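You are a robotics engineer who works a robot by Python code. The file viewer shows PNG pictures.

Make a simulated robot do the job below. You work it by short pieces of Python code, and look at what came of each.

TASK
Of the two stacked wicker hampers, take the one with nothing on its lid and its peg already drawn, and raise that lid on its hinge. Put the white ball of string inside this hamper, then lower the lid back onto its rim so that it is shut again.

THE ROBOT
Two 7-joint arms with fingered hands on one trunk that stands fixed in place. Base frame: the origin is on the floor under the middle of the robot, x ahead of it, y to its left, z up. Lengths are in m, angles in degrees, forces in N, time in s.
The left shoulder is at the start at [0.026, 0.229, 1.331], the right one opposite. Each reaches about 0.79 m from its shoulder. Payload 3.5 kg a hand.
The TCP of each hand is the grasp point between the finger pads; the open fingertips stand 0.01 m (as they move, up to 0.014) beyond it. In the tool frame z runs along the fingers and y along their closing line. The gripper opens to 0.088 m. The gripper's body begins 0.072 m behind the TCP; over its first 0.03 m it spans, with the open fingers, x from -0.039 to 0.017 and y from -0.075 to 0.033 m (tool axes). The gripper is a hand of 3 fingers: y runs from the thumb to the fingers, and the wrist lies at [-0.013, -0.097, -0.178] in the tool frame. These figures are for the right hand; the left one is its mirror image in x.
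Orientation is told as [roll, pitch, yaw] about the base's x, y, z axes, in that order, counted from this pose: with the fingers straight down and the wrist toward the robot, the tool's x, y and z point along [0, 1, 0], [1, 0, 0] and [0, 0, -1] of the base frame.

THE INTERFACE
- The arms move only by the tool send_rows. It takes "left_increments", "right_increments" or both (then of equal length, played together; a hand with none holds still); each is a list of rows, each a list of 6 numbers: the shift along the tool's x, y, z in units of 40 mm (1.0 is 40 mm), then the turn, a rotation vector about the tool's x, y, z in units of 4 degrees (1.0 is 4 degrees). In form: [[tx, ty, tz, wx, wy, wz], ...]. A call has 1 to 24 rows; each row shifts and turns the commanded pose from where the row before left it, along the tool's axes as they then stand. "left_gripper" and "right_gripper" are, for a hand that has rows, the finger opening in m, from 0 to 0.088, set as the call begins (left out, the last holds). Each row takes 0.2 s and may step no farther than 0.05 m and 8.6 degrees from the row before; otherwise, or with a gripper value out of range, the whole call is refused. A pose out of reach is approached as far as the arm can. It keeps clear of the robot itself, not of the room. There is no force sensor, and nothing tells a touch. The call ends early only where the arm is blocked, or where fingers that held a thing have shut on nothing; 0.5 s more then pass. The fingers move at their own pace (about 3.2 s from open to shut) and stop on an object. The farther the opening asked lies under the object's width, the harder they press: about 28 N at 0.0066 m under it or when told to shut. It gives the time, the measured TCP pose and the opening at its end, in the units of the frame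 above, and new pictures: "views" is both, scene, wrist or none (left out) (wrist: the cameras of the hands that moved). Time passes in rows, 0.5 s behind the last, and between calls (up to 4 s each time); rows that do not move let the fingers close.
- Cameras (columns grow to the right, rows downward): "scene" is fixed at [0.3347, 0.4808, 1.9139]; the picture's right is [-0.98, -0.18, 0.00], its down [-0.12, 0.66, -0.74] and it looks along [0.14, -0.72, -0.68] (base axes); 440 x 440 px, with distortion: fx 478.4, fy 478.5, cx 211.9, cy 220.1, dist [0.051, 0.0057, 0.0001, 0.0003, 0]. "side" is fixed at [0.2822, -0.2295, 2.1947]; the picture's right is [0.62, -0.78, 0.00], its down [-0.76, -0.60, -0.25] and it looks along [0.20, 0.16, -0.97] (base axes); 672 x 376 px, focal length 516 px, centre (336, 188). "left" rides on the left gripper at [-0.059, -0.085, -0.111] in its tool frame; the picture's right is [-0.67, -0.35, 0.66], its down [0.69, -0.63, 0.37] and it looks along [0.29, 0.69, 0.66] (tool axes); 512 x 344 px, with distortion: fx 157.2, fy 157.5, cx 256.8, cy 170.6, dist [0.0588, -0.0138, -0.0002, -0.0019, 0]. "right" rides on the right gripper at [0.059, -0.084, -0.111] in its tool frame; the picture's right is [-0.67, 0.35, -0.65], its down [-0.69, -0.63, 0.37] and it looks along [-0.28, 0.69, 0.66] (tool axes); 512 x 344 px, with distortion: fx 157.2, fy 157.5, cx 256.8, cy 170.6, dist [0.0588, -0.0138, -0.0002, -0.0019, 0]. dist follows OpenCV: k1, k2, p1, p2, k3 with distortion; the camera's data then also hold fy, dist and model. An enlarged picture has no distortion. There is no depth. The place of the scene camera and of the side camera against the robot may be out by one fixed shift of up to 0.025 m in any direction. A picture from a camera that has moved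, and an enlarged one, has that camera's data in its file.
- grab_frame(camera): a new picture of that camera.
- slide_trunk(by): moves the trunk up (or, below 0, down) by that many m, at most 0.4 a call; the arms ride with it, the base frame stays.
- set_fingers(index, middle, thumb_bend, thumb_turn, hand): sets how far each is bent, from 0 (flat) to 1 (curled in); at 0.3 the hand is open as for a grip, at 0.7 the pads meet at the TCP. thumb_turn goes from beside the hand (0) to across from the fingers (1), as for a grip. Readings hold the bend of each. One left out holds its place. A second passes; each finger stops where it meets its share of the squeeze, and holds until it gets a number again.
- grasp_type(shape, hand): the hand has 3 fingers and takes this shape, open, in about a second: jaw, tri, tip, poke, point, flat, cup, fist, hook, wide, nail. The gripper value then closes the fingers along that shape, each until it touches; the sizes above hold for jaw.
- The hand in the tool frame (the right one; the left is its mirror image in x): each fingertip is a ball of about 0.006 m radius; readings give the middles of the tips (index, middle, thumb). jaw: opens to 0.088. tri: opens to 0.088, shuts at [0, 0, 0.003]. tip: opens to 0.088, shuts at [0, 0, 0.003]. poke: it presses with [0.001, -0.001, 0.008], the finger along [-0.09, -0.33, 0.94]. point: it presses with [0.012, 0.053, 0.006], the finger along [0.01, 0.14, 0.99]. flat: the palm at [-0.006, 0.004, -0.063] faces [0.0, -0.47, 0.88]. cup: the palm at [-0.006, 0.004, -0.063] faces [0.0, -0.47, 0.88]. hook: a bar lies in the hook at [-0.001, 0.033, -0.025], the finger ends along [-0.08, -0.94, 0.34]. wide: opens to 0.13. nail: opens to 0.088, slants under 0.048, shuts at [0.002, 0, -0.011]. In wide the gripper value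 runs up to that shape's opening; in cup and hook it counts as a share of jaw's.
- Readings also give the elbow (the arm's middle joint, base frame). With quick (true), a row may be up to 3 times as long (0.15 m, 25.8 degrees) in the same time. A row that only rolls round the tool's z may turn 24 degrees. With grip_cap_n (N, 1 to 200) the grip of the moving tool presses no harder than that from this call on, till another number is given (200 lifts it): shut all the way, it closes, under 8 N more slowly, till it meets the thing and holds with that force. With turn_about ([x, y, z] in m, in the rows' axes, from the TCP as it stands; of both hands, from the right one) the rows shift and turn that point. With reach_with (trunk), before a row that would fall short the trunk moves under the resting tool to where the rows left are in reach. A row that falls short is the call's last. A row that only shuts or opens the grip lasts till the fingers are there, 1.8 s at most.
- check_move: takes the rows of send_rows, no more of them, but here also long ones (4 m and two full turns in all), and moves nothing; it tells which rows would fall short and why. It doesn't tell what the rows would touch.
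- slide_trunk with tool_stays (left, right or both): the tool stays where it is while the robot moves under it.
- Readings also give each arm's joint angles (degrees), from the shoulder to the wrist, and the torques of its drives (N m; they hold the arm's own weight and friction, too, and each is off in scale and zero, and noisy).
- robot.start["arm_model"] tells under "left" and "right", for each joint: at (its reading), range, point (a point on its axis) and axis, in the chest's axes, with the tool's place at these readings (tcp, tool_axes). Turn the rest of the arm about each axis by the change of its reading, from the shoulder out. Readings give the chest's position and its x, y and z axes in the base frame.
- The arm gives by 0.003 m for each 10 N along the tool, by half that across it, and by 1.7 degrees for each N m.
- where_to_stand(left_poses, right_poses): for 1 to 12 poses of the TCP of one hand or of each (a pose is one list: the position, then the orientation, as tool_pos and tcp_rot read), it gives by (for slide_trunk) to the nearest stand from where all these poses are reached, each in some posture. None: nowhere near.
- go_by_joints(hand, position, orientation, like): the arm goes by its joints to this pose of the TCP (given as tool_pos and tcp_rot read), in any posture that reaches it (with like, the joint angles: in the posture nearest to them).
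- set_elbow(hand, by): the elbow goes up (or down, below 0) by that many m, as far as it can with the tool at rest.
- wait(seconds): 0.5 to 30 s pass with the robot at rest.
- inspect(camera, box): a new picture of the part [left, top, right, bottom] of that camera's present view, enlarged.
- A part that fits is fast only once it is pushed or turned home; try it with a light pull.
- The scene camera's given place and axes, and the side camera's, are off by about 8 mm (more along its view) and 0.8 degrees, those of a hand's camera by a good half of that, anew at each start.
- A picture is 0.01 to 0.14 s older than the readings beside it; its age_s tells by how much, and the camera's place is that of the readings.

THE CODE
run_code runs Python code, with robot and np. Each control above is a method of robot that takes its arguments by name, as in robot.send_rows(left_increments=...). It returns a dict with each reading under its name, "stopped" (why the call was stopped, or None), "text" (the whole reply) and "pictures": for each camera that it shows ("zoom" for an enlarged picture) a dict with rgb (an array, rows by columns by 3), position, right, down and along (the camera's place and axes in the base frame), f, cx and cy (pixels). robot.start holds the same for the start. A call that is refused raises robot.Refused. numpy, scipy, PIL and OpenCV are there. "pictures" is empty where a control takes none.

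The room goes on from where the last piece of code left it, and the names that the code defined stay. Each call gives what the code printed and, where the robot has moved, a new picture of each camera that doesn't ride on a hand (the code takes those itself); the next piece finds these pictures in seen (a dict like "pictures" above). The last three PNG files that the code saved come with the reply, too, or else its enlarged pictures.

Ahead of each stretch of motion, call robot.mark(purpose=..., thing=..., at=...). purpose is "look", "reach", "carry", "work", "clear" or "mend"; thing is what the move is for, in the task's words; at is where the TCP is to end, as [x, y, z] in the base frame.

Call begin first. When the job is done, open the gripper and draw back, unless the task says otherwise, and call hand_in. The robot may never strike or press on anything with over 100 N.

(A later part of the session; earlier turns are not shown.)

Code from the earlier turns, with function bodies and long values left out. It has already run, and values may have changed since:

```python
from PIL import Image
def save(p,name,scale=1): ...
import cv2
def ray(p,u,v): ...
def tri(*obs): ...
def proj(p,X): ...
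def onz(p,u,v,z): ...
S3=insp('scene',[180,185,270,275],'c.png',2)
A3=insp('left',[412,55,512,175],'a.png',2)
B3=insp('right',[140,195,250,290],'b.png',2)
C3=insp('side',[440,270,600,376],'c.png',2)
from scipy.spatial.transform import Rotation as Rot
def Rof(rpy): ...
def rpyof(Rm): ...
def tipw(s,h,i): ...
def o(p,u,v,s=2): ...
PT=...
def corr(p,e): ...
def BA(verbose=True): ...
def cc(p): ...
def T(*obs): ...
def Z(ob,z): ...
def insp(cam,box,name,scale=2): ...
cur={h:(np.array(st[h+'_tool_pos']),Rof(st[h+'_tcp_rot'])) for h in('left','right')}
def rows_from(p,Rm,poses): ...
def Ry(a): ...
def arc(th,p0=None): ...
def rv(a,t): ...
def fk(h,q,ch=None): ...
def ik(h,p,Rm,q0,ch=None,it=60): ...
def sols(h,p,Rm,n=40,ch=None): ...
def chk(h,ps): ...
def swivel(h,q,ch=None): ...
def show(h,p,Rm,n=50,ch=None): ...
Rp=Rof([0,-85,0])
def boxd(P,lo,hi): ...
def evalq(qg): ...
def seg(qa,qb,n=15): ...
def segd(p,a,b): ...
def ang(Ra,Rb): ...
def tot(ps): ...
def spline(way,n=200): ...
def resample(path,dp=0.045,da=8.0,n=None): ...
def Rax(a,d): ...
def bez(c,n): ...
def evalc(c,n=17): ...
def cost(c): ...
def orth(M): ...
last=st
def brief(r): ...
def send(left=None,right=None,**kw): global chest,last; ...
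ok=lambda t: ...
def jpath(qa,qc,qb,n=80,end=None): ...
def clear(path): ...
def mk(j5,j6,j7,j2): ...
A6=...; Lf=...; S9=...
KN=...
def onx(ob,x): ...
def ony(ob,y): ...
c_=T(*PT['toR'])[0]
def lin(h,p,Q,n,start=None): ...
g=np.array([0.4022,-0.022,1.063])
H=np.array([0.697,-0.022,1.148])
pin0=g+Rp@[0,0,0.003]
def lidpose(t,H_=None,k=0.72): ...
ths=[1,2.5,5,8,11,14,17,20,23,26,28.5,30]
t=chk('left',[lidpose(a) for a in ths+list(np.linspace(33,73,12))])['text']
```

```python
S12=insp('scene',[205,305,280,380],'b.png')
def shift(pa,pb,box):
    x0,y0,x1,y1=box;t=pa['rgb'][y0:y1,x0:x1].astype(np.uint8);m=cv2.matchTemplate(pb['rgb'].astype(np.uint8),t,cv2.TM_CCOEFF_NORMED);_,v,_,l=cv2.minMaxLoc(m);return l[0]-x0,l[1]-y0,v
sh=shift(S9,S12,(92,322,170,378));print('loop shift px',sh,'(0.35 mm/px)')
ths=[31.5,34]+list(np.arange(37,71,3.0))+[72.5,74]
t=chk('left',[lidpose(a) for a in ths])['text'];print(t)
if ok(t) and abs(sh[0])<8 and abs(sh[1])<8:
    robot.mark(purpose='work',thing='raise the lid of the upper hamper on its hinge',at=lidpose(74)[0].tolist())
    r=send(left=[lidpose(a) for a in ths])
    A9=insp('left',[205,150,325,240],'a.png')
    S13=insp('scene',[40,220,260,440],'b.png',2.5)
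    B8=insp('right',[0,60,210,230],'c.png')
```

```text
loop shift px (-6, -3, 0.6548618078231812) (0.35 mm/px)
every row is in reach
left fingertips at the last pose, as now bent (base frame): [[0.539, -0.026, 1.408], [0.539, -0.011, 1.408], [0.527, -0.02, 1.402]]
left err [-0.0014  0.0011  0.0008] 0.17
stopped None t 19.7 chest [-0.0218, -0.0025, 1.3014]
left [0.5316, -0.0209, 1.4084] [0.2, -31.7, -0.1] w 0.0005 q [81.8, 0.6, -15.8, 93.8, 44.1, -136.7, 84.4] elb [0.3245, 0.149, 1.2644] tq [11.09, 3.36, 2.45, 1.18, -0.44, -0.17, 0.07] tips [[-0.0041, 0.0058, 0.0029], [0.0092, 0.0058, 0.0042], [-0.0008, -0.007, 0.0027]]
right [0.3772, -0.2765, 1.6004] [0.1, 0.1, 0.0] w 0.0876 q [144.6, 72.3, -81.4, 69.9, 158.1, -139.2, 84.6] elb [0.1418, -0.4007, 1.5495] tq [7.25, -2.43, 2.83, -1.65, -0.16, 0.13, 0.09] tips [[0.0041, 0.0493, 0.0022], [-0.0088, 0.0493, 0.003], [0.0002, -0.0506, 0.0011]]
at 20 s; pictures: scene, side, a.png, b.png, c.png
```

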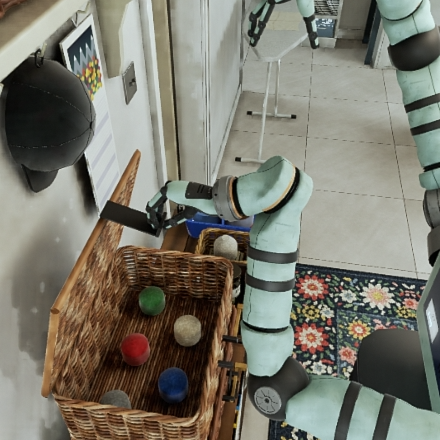

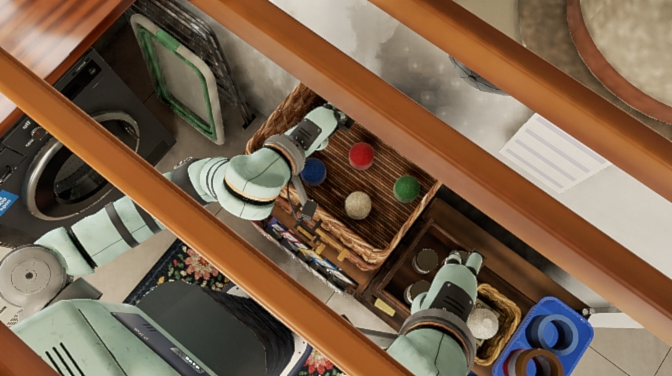

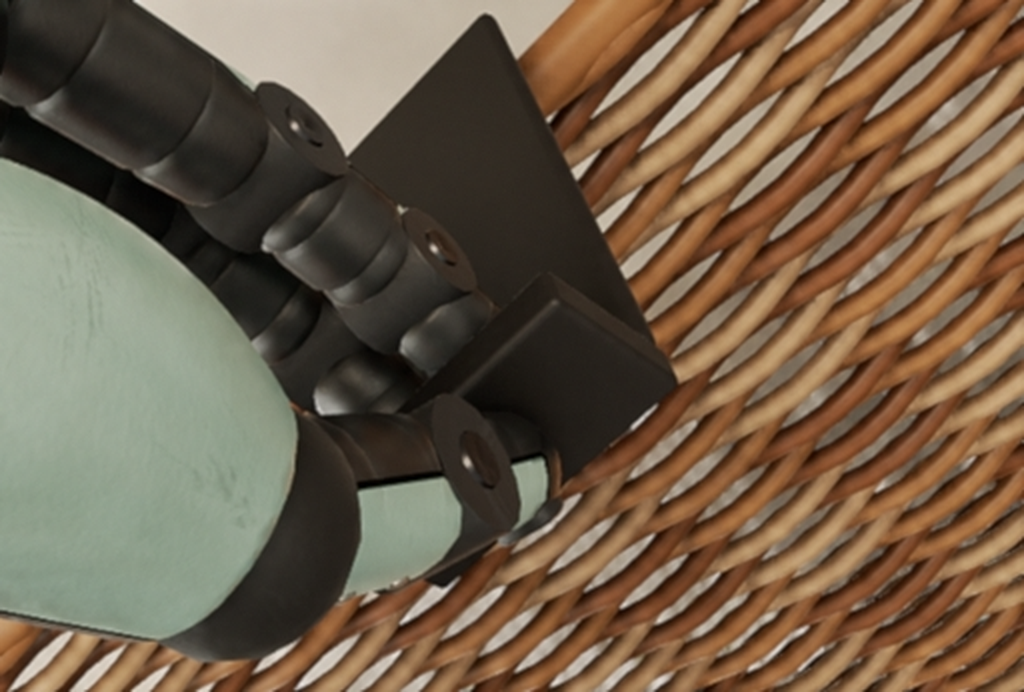

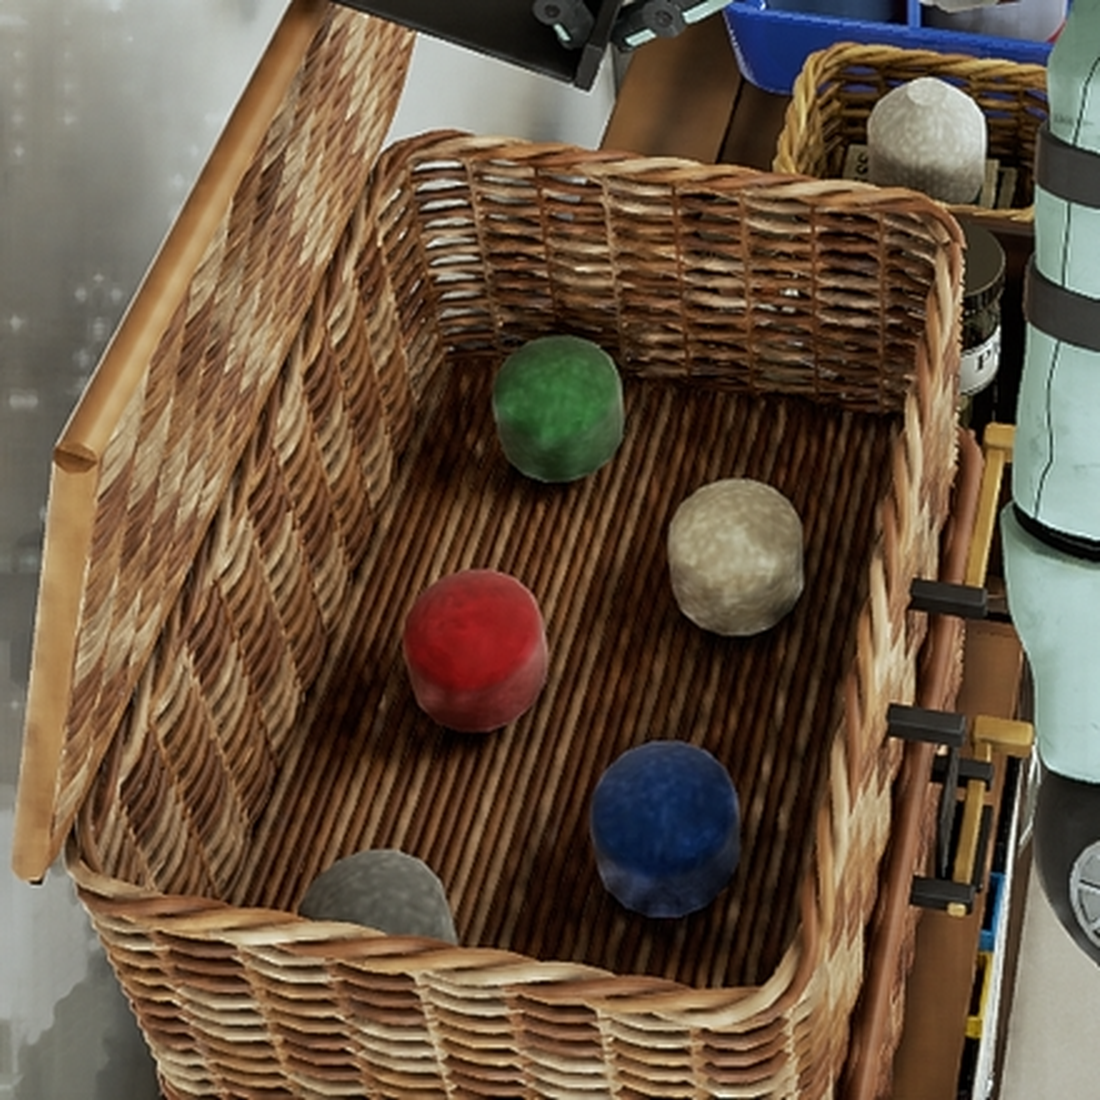

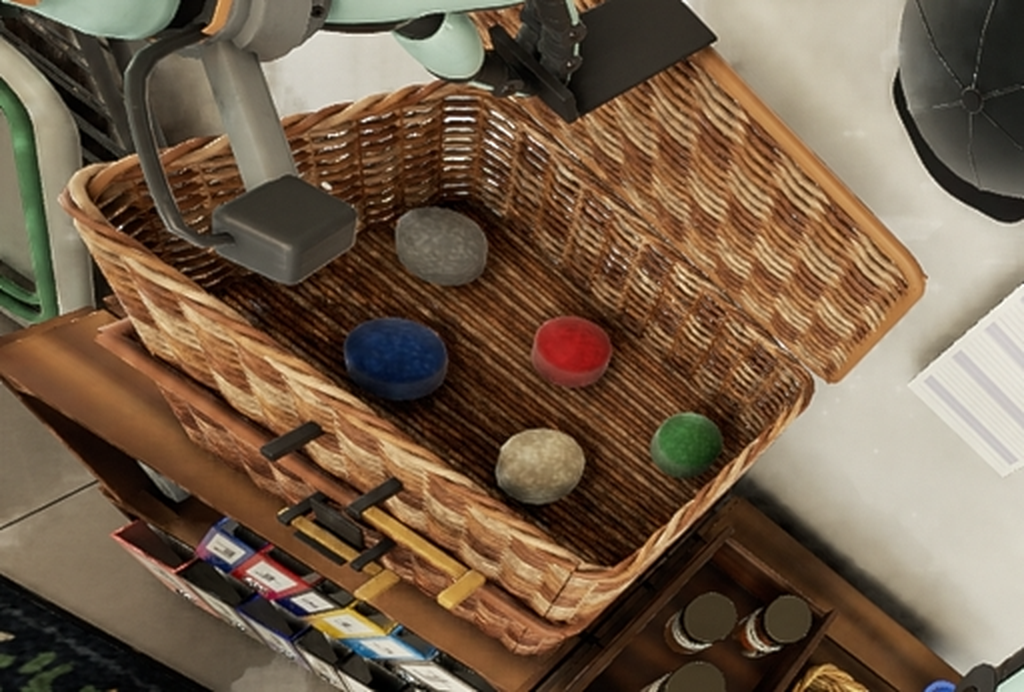

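```python
C6=insp('side',[280,110,450,280],'c.png')
S14=insp('scene',[110,240,240,380],'b.png',2.5)
S15=insp('scene',[190,210,265,285],'a.png',2)
```

```text
at 20 s; pictures: c.png, b.png, a.png
```

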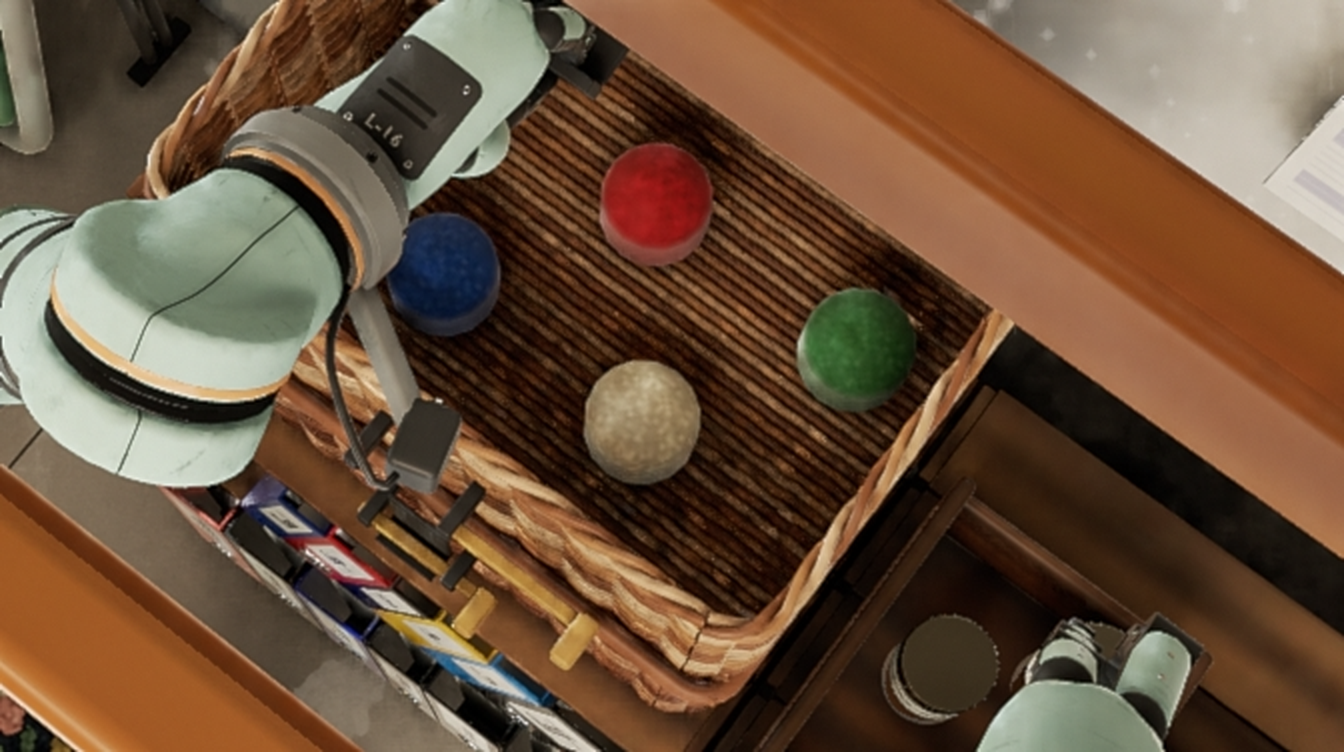

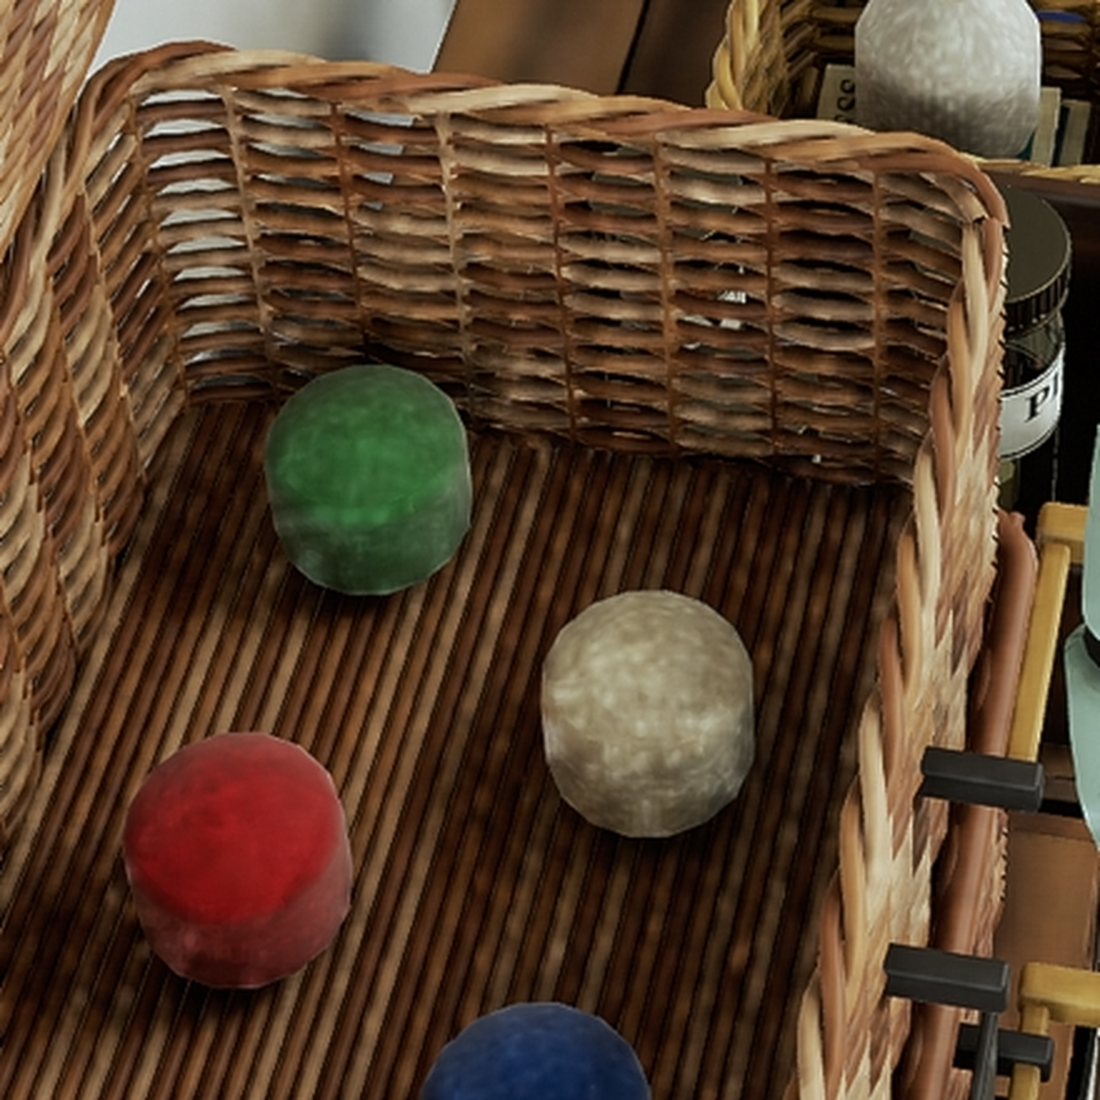

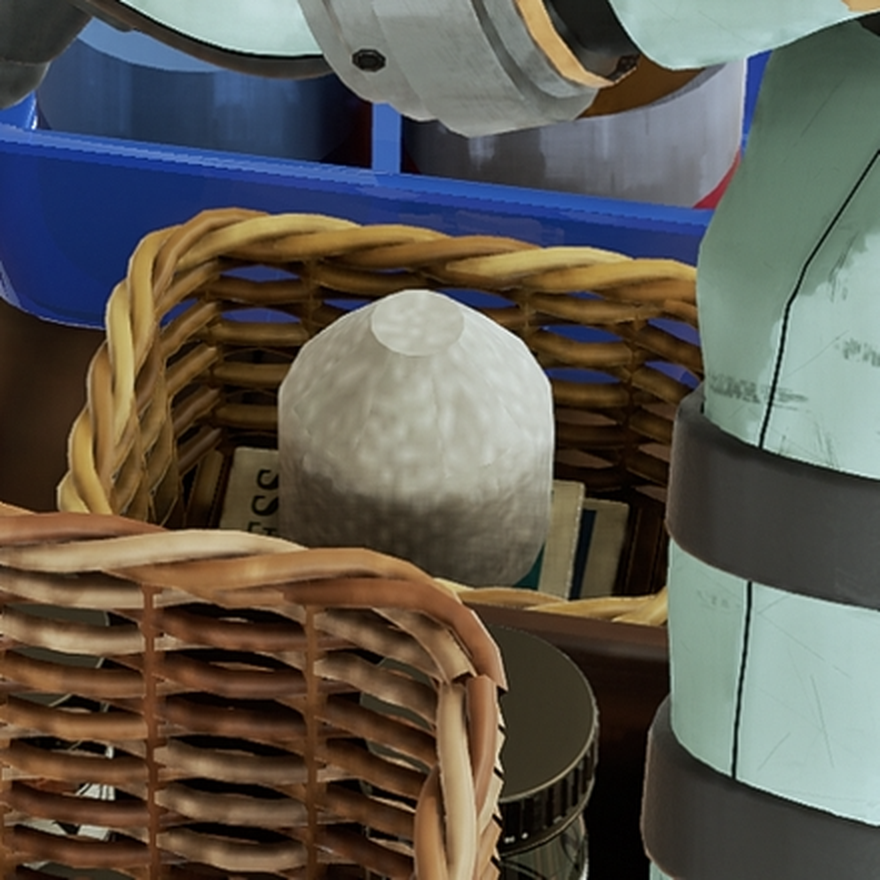

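```python
Y={'green':T(o(S13,558,409,2.5),o(B8,686,445),o(C6,856,350)),'beige':T(o(S13,736,557,2.5),o(B8,540,466),o(C6,642,422)),
'red':T(o(S13,476,650,2.5),o(B8,571,352),o(C6,656,204)),'blue':T(o(S13,665,829,2.5),o(B8,396,359),o(C6,443,274)),'grey':T(o(S13,378,942,2.5),o(B8,442,246))}
for k,v in Y.items(): print(k,v)
print('dia',np.linalg.norm(Z(o(S14,542,715,2.5),1.02)-Z(o(S14,754,715,2.5),1.02)))
def ortho(p,z,xr=(0.72,0.40),yr=(0.2,-0.24),res=0.0005):
    xs=np.arange(xr[0],xr[1],-res);ys=np.arange(yr[0],yr[1],-res);X,Yy=np.meshgrid(xs,ys,indexing='ij');q=cc(p)
    D=np.stack([X,Yy,np.full_like(X,z)],-1)-q['position'];a=D@q['along']
    return cv2.remap(p['rgb'].astype(np.uint8),(q['cx']+q['f']*(D@q['right'])/a).astype(np.float32),(q['cy']+q['f']*(D@q['down'])/a).astype(np.float32),cv2.INTER_CUBIC)
for z in np.arange(0.98,1.022,0.003):
    g_=[cv2.cvtColor(ortho(p,z,(0.66,0.565),(-0.06,-0.10)),cv2.COLOR_RGB2GRAY).astype(float) for p in (B8,C6)]
    h_=[cv2.cvtColor(ortho(p,z,(0.575,0.535),(0.03,-0.04)),cv2.COLOR_RGB2GRAY).astype(float) for p in (S13,C6)]
    print(round(z,3),np.corrcoef(g_[0].ravel(),g_[1].ravel())[0,1].round(2),np.corrcoef(h_[0].ravel(),h_[1].ravel())[0,1].round(2))
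for z in (0.995,1.005): print('floor edge',Z(o(S14,570,445,2.5),z),Z(o(S14,880,485,2.5),z),Z(o(S14,190,402,2.5),z))
print('rim seam',T(o(S15,478,677),o(C6,712,622),o(B8,578,571)))
print('left cam body',T(o(B8,288,222),o(C6,424,440)))
im=np.vstack([ortho(C6,1.14),ortho(B8,1.14)])
for k in (0,640):
    for x in np.arange(0.40,0.72,0.05): cv2.line(im,(0,k+int((0.72-x)/.0005)),(879,k+int((0.72-x)/.0005)),(0,255,255),1);cv2.putText(im,'%.2f'%x,(0,k+int((0.72-x)/.0005)),0,.5,(0,255,255))
for y in np.arange(-0.2,0.2,0.05): cv2.line(im,(int((0.2-y)/.0005),0),(int((0.2-y)/.0005),1279),(0,255,255),1);cv2.putText(im,'%.2f'%y,(int((0.2-y)/.0005),12),0,.5,(0,255,255))
Image.fromarray(im).save('a.png')
```

```text
green (array([ 0.6233, -0.1523,  1.0199]), [0.0003, 0.0004, 0.0003])
beige (array([ 0.5228, -0.0869,  1.0205]), [0.0001, 0.0005, 0.0005])
red (array([ 0.6226, -0.0205,  1.0203]), [0.0003, 0.0005, 0.0008])
blue (array([0.5222, 0.0453, 1.0205]), [0.0002, 0.0005, 0.0007])
grey (array([0.6216, 0.1113, 1.0205]), [0.001, 0.001])
dia 0.05984117296926382
0.98 0.28 0.41
0.983 0.45 0.42
0.986 0.57 0.44
0.989 0.61 0.45
0.992 0.56 0.45
0.995 0.44 0.45
0.998 0.26 0.45
1.001 0.07 0.45
1.004 -0.04 0.45
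1.007 -0.07 0.51
1.01 0.01 0.57
1.013 0.14 0.62
1.016 0.28 0.64
1.019 0.35 0.63
1.022 0.3 0.62
floor edge [ 0.5732 -0.1952  0.995 ] [ 0.4762 -0.1974  0.995 ] [ 0.6942 -0.1902  0.995 ]
floor edge [ 0.5708 -0.1876  1.005 ] [ 0.4748 -0.1897  1.005 ] [ 0.6905 -0.1827  1.005 ]
rim seam (array([ 0.4424, -0.1819,  1.1396]), [0.0004, 0.0014, 0.0016])
left cam body (array([ 0.3845, -0.0824,  1.467 ]), [0.0001, 0.0001])
at 20 s; pictures: a.png
```

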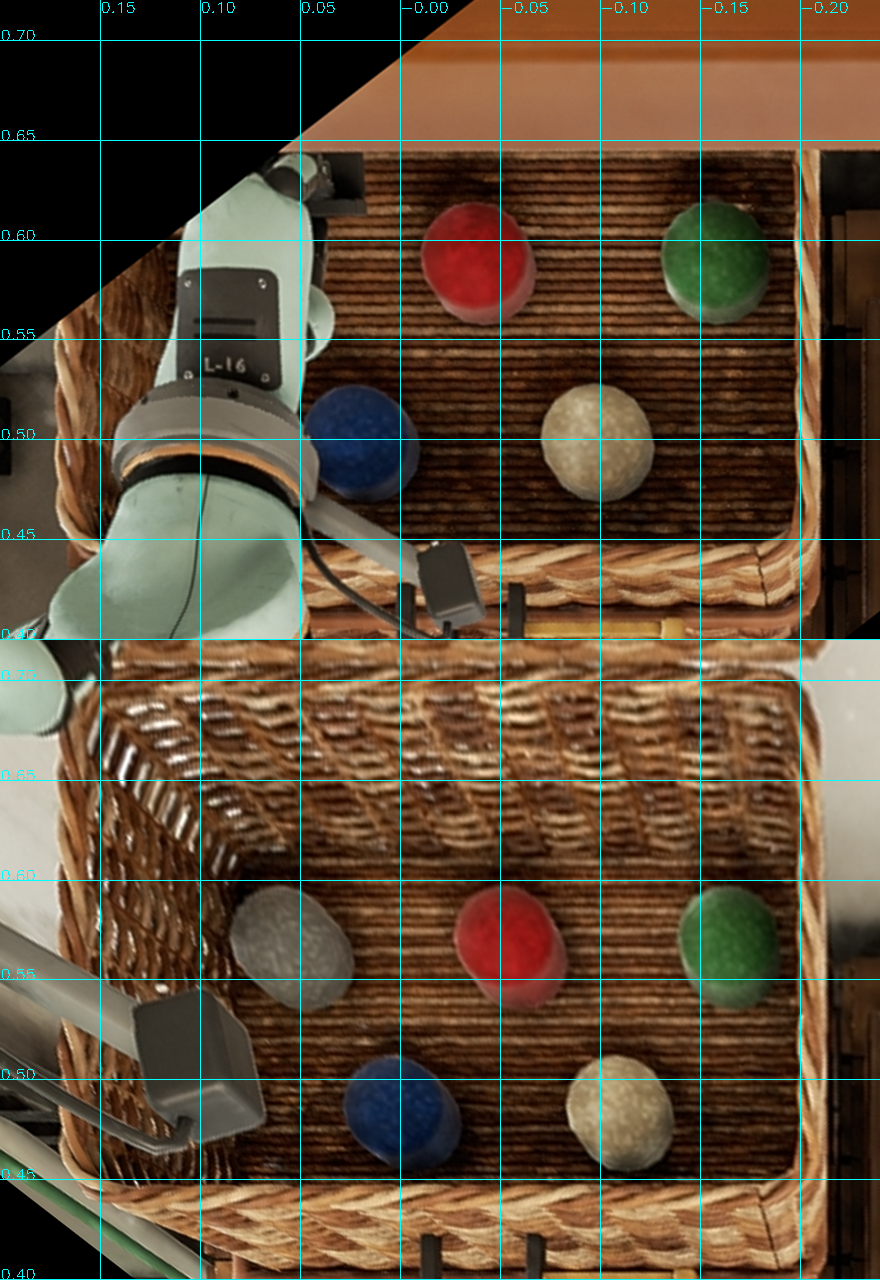

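```python
Rg=Rof([0,0,30]);above=np.array([0.502,-0.490,0.985])
path=spline([cur['right'],(np.array([0.462,-0.415,1.31]),Rof([0,0,17])),(np.array([0.498,-0.483,1.08]),Rof([0,0,28])),(above,Rg)])
W=resample(path,0.036,8)
rest=[(np.array(p),Rg) for p in ([0.502,-0.49,0.89],[0.505,-0.48,1.06],[0.54,-0.32,1.22],[0.565,-0.13,1.22],[0.595,-0.087,1.04])]
t=chk('right',W+rest)['text'];print(len(W),t)
if ok(t):
    robot.mark(purpose='reach',thing='white ball of string',at=[0.502,-0.490,0.892])
    r=send(right=W,right_gripper=0.088)
    Rf=robot.grab_frame(camera='right')['pictures']['right'];Rf['cam']='right';save(Rf,'c.png',2)
    u=proj(cc(Rf),[0.502,-0.49,0.89]);print(u)
    B9=insp('right',[u[0]-65,u[1]-55,u[0]+65,u[1]+55],'a.png')
    S16=insp('scene',[185,185,275,275],'b.png')
```

```text
19 every row is in reach
right fingertips at the last pose, as now bent (base frame): [[0.633, -0.058, 1.037], [0.641, -0.069, 1.036], [0.55, -0.112, 1.038]]
right err [-0.0015 -0.0023 -0.0016] 0.33
stopped None t 24.0 chest [-0.0202, -0.0024, 1.3002]
left [0.532, -0.0206, 1.408] [0.0, -31.8, 0.1] w 0.0011 q [81.6, 0.5, -15.7, 94.2, 44.0, -136.9, 84.4] elb [0.3192, 0.1481, 1.2636] tq [12.08, 2.26, 2.25, 1.87, -0.03, 0.18, 0.1] tips [[-0.009, 0.0046, 0.0026], [0.0075, 0.0061, 0.0027], [-0.0008, -0.0068, 0.0029]]
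right [0.5005, -0.4923, 0.9834] [0.3, 0.1, 29.9] w 0.0877 q [50.9, 79.4, -74.4, 68.0, 144.0, -42.1, -44.2] elb [0.1626, -0.5104, 1.2822] tq [9.39, 9.65, 5.11, -1.1, 0.08, 0.28, 0.0] tips [[0.0041, 0.0493, 0.0022], [-0.0088, 0.0493, 0.003], [0.0002, -0.0506, 0.0011]]
[208.1821 212.9252]
at 24 s; pictures: scene, side, c.png, a.png, b.png
```

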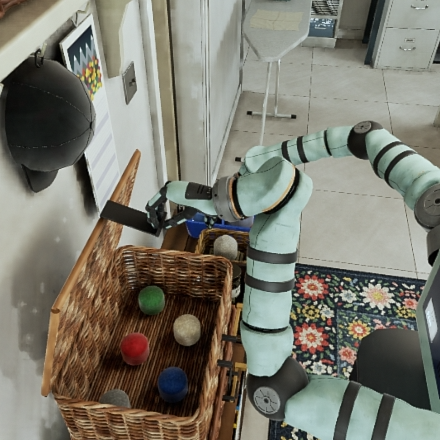

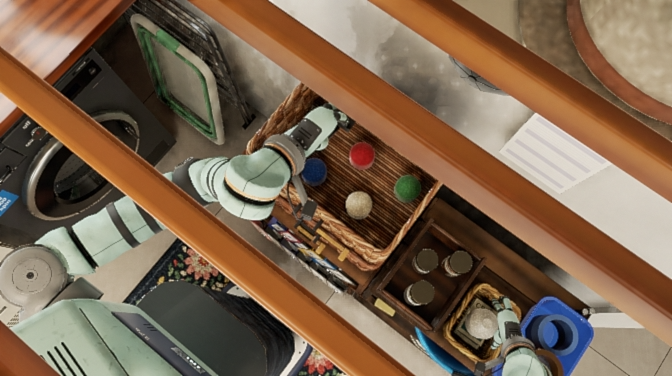

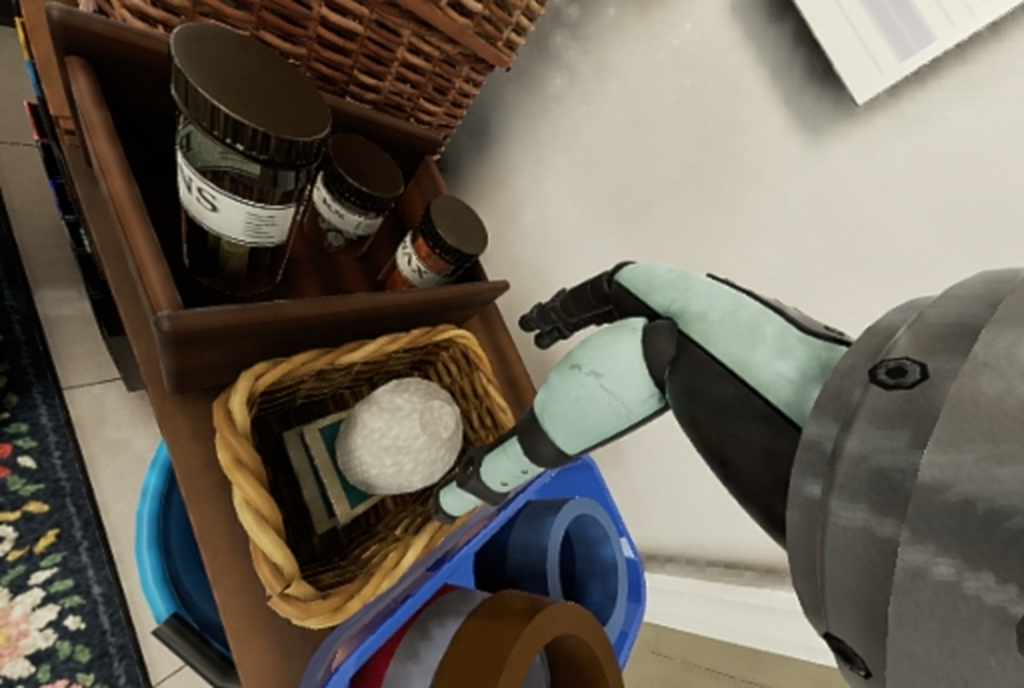

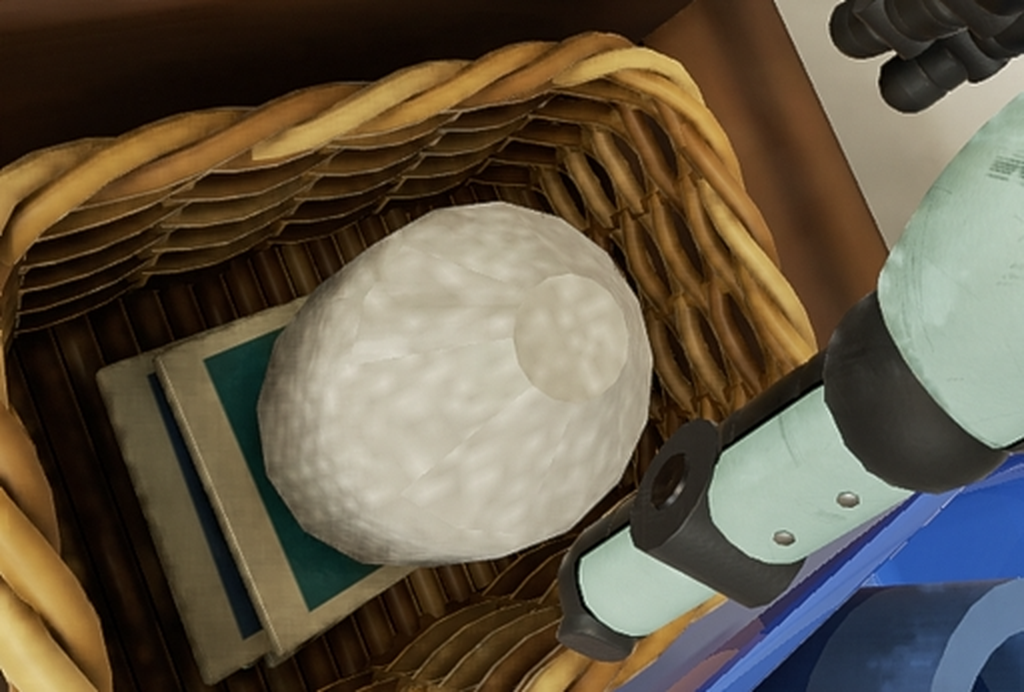

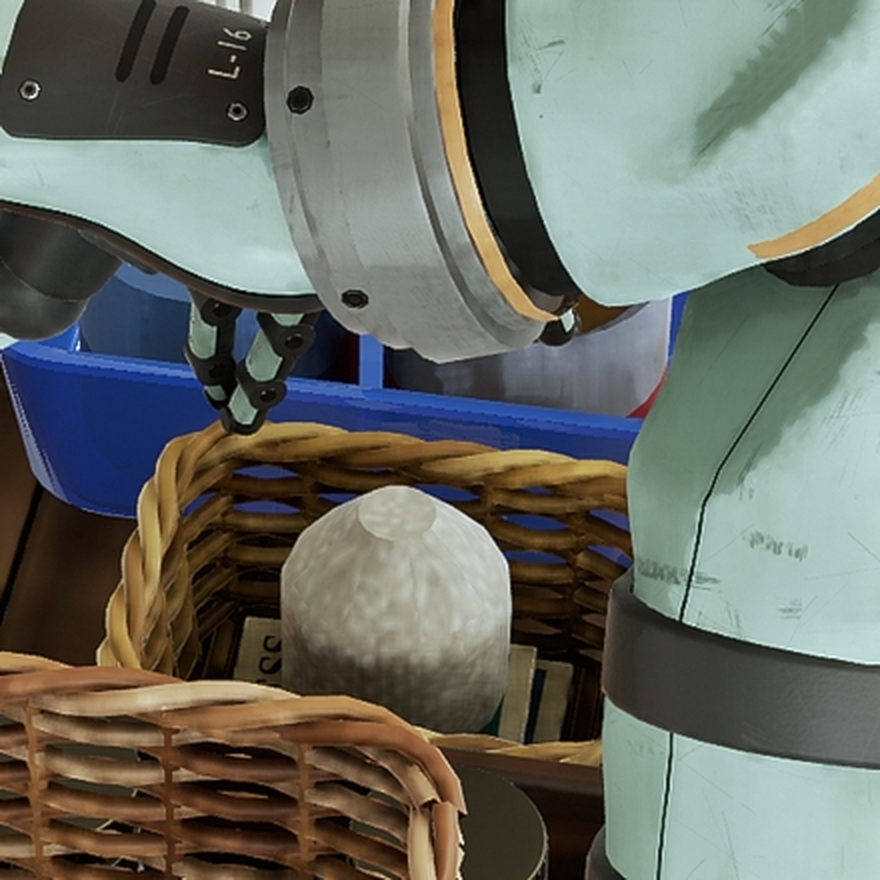

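```python
PT['ball']+=[o(B9,571,337),o(S16,397,513)]
PT['pk']=[o(B9,277,659),o(A3,949,358),o(B3,503,459),o(C3,392,541),o(S3,584,647)]
PT['calR']+=[o(Rf,860,106)]
PT['j2']+=[o(Rf,457,225)]
PT.pop('brown')
KN+=[(tipw(last,'right',0),o(S16,245,417)),(tipw(last,'right',2),o(S16,558,328)),(tipw(last,'right',0),o(B9,858,29)),(tipw(last,'right',1),o(B9,907,84))]
for k,v in {'green':[o(S13,558,409,2.5),o(B8,686,445),o(C6,856,350)],'beige':[o(S13,736,557,2.5),o(B8,540,466),o(C6,642,422)],'red':[o(S13,476,650,2.5),o(B8,571,352),o(C6,656,204)]}.items(): PT[k]=v
E=BA()
bt=T(*PT['ball'])[0]
sil={id(B9):(B9,[(495,202),(560,218),(610,258),(638,300),(652,355),(648,420),(625,470),(580,525),(505,557),(415,567),(365,563),(312,538),(268,475),(258,405),(275,342),(312,293),(365,250),(430,211)]),
id(S16):(S16,[(397,485),(420,490),(478,520),(500,550),(511,585),(511,670),(503,705),(480,735),(400,800),(300,720),(282,680),(281,575),(293,545),(325,513),(375,490)])}
for z in np.arange(0.835,0.93,0.005):
    out=[]
    for p,poly in sil.values():
        poly=np.array(poly,np.float32);best=0
        for rr in np.arange(0.002,0.045,0.001):
            if all(cv2.pointPolygonTest(poly,tuple(map(float,proj(cc(p),[bt[0]+rr*np.cos(a),bt[1]+rr*np.sin(a),z])*2+.5)),True)>-2 for a in np.linspace(0,6.28,24)): best=rr
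        out.append(round(best,3))
    print(round(z,3),out)
```

```text
cost 37.69415376995949 219 shift [ 0.0075  0.0203 -0.0015]
left [ 0.0018 -0.0002  0.0119] [ 0.3193  0.2363 -0.2073]
right [0.0038 0.004  0.    ] [-0.3692 -0.3417  0.212 ]
side [-0.0121 -0.0129  0.0128] [-0.1808 -0.0258  0.7976]
scene [-0.0215  0.0128 -0.0259] [-0.067  -0.0415  0.2831]
ptL [ 0.4145 -0.0016  1.1548] [0.0019, 0.0006, 0.0003, 0.0012]
ptR [ 0.4145 -0.0393  1.1549] [0.0003, 0.0011, 0.0012, 0.0006, 0.0005]
toR [ 0.3964 -0.0399  1.0633] [0.0005, 0.0002, 0.0002, 0.0003, 0.0, 0.0002]
toL [ 0.3964 -0.0011  1.0625] [0.0005, 0.0004, 0.0001]
tiR [ 0.4148 -0.0393  1.0609] [0.0013, 0.0002, 0.0011]
tiL [ 0.4125 -0.002   1.0666] [0.0002, 0.0005, 0.0006]
peg [ 0.3843 -0.1343  1.0771] [0.0004, 0.0003, 0.0003, 0.0002]
ball [ 0.5    -0.4922  0.9214] [0.0017, 0.0005, 0.0001, 0.0004, 0.0005, 0.0004]
blue [ 0.5849 -0.6444  0.9011] [0.0012, 0.0011, 0.0002]
j1 [ 0.4569 -0.3237  0.9718] [0.0002, 0.0002]
j2 [ 0.5775 -0.3599  0.9314] [0.0009, 0.0008, 0.0015]
j3 [ 0.5426 -0.2961  0.8901] [0.0001, 0.0001]
calL [ 0.7673 -0.2657  1.1553] [0.0012, 0.0008, 0.0012, 0.0009]
lidFL [0.4256 0.1725 1.1463] [0.0004, 0.0013, 0.0017]
spike [ 0.4318 -0.2108  1.1533] [0.0007, 0.0007]
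capb [ 0.6858 -0.1548  1.4855] [0.0012, 0.0006, 0.0004, 0.001]
calR [ 0.7654 -0.4142  1.1579] [0.0011, 0.0006, 0.0009, 0.0008]
calpic [ 0.7627 -0.2778  1.4339] [0.0, 0.0]
calpic2 [ 0.7655 -0.2792  1.5591] [0.0002, 0.0002]
pk [ 0.4584 -0.5289  0.8318] [0.0003, 0.0004, 0.0009, 0.0003, 0.001]
green [ 0.6217 -0.1539  1.0184] [0.0004, 0.0005, 0.0005]
beige [ 0.5213 -0.0881  1.0191] [0.0003, 0.0006, 0.0005]
red [ 0.6213 -0.022   1.0187] [0.0002, 0.0007, 0.0008]
[ 0.3195 -0.1999 -0.3377  0.0178 -0.7592 -0.5923  0.3935 -0.1938 -0.1078 -0.3668  0.0806 -1.1327 -0.0996 -0.5213  0.0252  0.1671 -0.9278 -0.7884
 -0.3224  0.9105  0.8184  1.0936 -1.302   0.5799 -1.1929  0.1115 -0.0712 -0.4466 -0.2483 -0.4693  0.0535  1.2503 -0.8973  0.483 ]
0.835 [np.float64(0.031), np.float64(0.026)]
0.84 [np.float64(0.032), np.float64(0.029)]
0.845 [np.float64(0.034), np.float64(0.032)]
0.85 [np.float64(0.035), np.float64(0.034)]
0.855 [np.float64(0.036), np.float64(0.035)]
0.86 [np.float64(0.036), np.float64(0.035)]
0.865 [np.float64(0.036), np.float64(0.035)]
0.87 [np.float64(0.036), np.float64(0.035)]
0.875 [np.float64(0.036), np.float64(0.035)]
0.88 [np.float64(0.036), np.float64(0.035)]
0.885 [np.float64(0.036), np.float64(0.035)]
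0.89 [np.float64(0.035), np.float64(0.035)]
0.895 [np.float64(0.033), np.float64(0.033)]
0.9 [np.float64(0.03), np.float64(0.03)]
0.905 [np.float64(0.027), np.float64(0.026)]
0.91 [np.float64(0.024), np.float64(0.021)]
0.915 [np.float64(0.02), np.float64(0.017)]
0.92 [np.float64(0.017), np.float64(0.013)]
0.925 [np.float64(0.013), np.float64(0.008)]
0.93 [np.float64(0.01), np.float64(0.003)]
at 24 s; pictures: none, as the robot has not moved
```

```python
def ease(h,p,Q,fr,start=None):
    p0,Q0=start or cur[h];rv_=Rot.from_matrix(Q@Q0.T).as_rotvec()
    return [(p0+(np.array(p)-p0)*k,Rot.from_rotvec(rv_*k).as_matrix()@Q0) for k in fr]
gb=np.array([0.5008,-0.4902,0.8855])
robot.mark(purpose='reach',thing='white ball of string',at=gb.tolist())
r=send(right=ease('right',gb,Rg,[.15,.38,.6,.78,.92,1]))
r=send(right=[cur['right']]*2,right_gripper=0.0,grip_cap_n=14)
zg=r['right_tool_pos'][2]
B10=insp('right',[180,120,340,270],'a.png')
S17=insp('scene',[185,185,275,275],'b.png')
```

```text
right err [-0.0027 -0.0002 -0.0002] 0.37
stopped None t 26.4 chest [-0.0218, -0.003, 1.3011]
left [0.5317, -0.0212, 1.4079] [0.0, -31.8, 0.0] w 0.0005 q [81.5, 0.6, -15.7, 94.3, 44.1, -136.8, 84.3] elb [0.3192, 0.1481, 1.2636] tq [12.24, 3.44, 2.81, 1.35, -0.6, -0.33, 0.05] tips [[-0.0048, 0.0065, 0.0031], [0.0075, 0.0061, 0.0027], [-0.0008, -0.0068, 0.0029]]
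right [0.4981, -0.4904, 0.8853] [0.3, 0.1, 29.8] w 0.0877 q [39.5, 65.2, -63.6, 52.7, 141.7, -41.7, -54.5] elb [0.1747, -0.4837, 1.2043] tq [9.67, 10.69, 4.36, -0.21, 0.13, 0.24, 0.05] tips [[0.0041, 0.0493, 0.0022], [-0.0088, 0.0493, 0.003], [0.0002, -0.0506, 0.0011]]
right err [-0.0027 -0.0004 -0.0002] 0.3
stopped None t 28.3 chest [-0.0218, -0.003, 1.3011]
left [0.5317, -0.0212, 1.4079] [0.0, -31.8, -0.1] w 0.0005 q [81.5, 0.6, -15.7, 94.3, 44.1, -136.8, 84.3] elb [0.3192, 0.1481, 1.2636] tq [12.26, 3.55, 2.84, 1.47, -0.54, -0.3, 0.07] tips [[-0.0048, 0.0065, 0.0031], [0.0075, 0.0061, 0.0027], [-0.0008, -0.0068, 0.0029]]
right [0.4981, -0.4906, 0.8853] [0.2, 0.1, 29.8] w 0.0583 q [39.5, 65.2, -63.6, 52.7, 141.7, -41.7, -54.5] elb [0.1747, -0.4837, 1.2043] tq [9.9, 9.79, 4.55, -0.58, 0.19, 0.24, 0.03] tips [[0.0048, 0.0349, 0.0041], [-0.0088, 0.0355, 0.0034], [-0.0003, -0.033, 0.0041]]
at 28 s; pictures: scene, side, a.png, b.png
```

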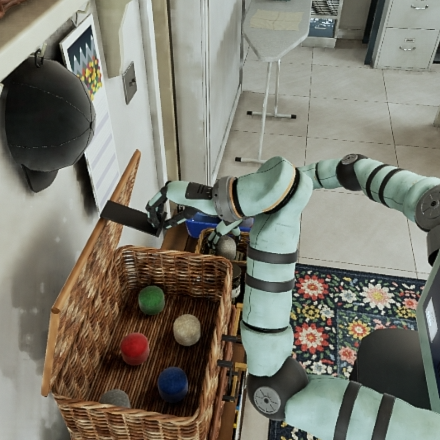

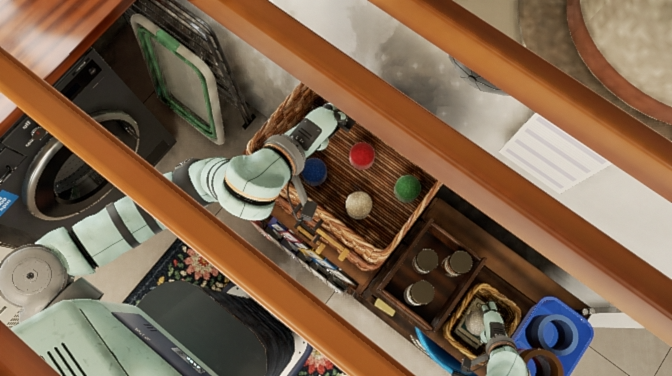

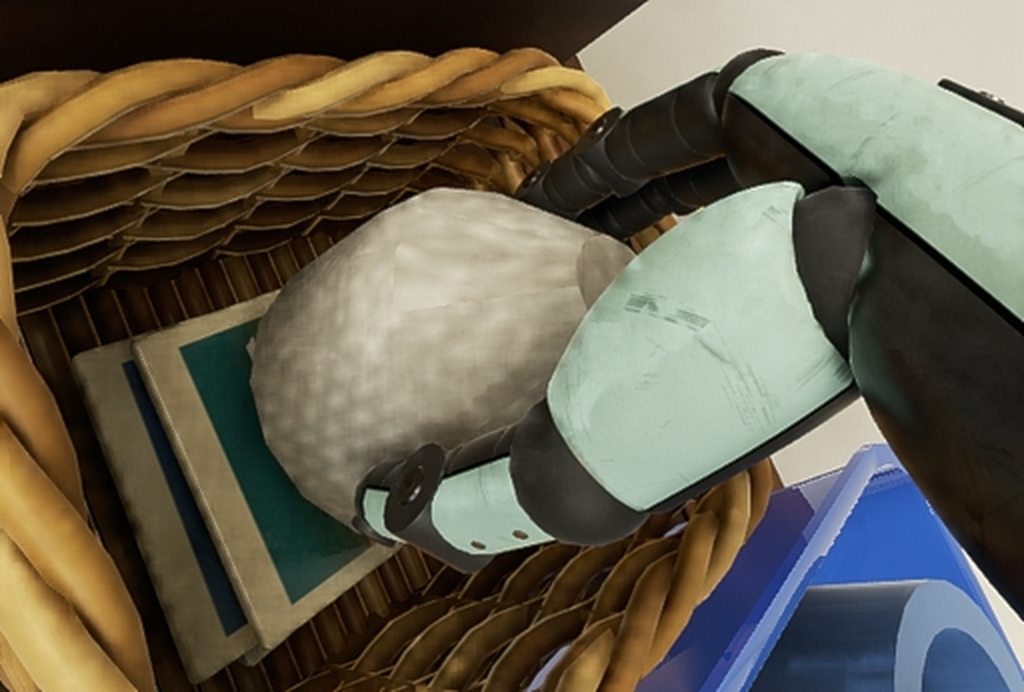

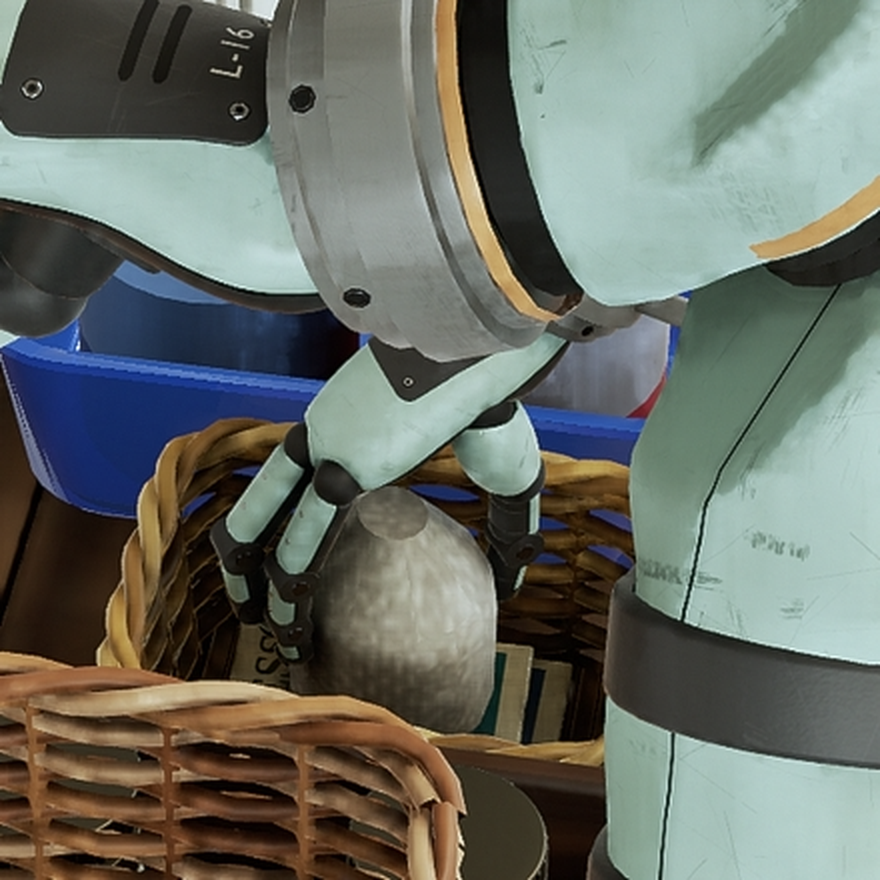

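```python
way=[cur['right']]+[(np.array(p),Rg) for p in ([0.502,-0.488,0.97],[0.522,-0.42,1.13],[0.548,-0.295,1.226],[0.568,-0.16,1.228],[0.588,-0.098,1.175],[0.594,-0.088,1.125])]
path=spline(way)
W=resample(path,0.008,8);n=len(W);idx=np.round((n)*(lambda u:0.6*u+0.4*(3*u*u-2*u**3))(np.linspace(0,1,23)[1:])).astype(int)-1
W=[W[i] for i in idx]
for p,_ in W: print(p)
t=chk('right',W+[(np.array([0.594,-0.088,1.045]),Rg)])['text'];print(t)
if ok(t):
    robot.mark(purpose='carry',thing='white ball of string into the upper hamper',at=[0.594,-0.088,1.046])
    r=send(right=W)
    B11=insp('right',[110,90,350,320],'a.png')
    S18=insp('scene',[100,220,260,380],'b.png',2.5)
    C7=insp('side',[280,110,450,280],'c.png')
```

```text
[ 0.5008 -0.4906  0.9094]
[ 0.501  -0.4905  0.9333]
[ 0.5015 -0.4893  0.9571]
[ 0.503  -0.4851  0.9886]
[ 0.5055 -0.4775  1.0194]
[ 0.5087 -0.4668  1.0493]
[ 0.5127 -0.4534  1.0779]
[ 0.5184 -0.4332  1.1117]
[ 0.5235 -0.4145  1.1369]
[ 0.5301 -0.3881  1.166 ]
[ 0.5369 -0.3584  1.1915]
[ 0.5432 -0.3252  1.2125]
[ 0.5488 -0.2891  1.2281]
[ 0.5526 -0.2585  1.2359]
[ 0.5575 -0.2192  1.2392]
[ 0.5623 -0.1879  1.236 ]
[ 0.5685 -0.158   1.2272]
[ 0.5761 -0.1308  1.2126]
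[ 0.5838 -0.1082  1.1917]
[ 0.5887 -0.0966  1.1715]
[ 0.5918 -0.0907  1.1486]
[ 0.594 -0.088  1.125]
every row is in reach
right fingertips at the last pose, as now bent (base frame): [[0.62, -0.066, 1.04], [0.627, -0.077, 1.041], [0.563, -0.104, 1.041]]
right err [-0.0017  0.0004 -0.0003] 0.37
stopped None t 33.2 chest [-0.0205, -0.0017, 1.3012]
left [0.5319, -0.0211, 1.4079] [0.0, -31.8, 0.0] w 0.0005 q [81.6, 0.3, -15.8, 94.2, 44.0, -137.0, 84.5] elb [0.3211, 0.1479, 1.2617] tq [11.78, 3.83, 2.43, 1.62, -0.53, -0.2, 0.07] tips [[-0.0048, 0.0065, 0.0031], [0.0075, 0.0061, 0.0027], [-0.0008, -0.0068, 0.0029]]
right [0.5923, -0.0876, 1.1247] [0.3, 0.1, 29.8] w 0.0438 q [87.4, 45.9, -81.8, 81.2, 93.8, -56.7, 45.2] elb [0.314, -0.3525, 1.3358] tq [15.23, 5.1, 6.6, -1.14, -0.12, 0.38, 0.02] tips [[0.0053, 0.0288, 0.0032], [-0.0091, 0.0303, 0.0037], [-0.0001, -0.0274, 0.0035]]
at 33 s; pictures: scene, side, a.png, b.png, c.png
```

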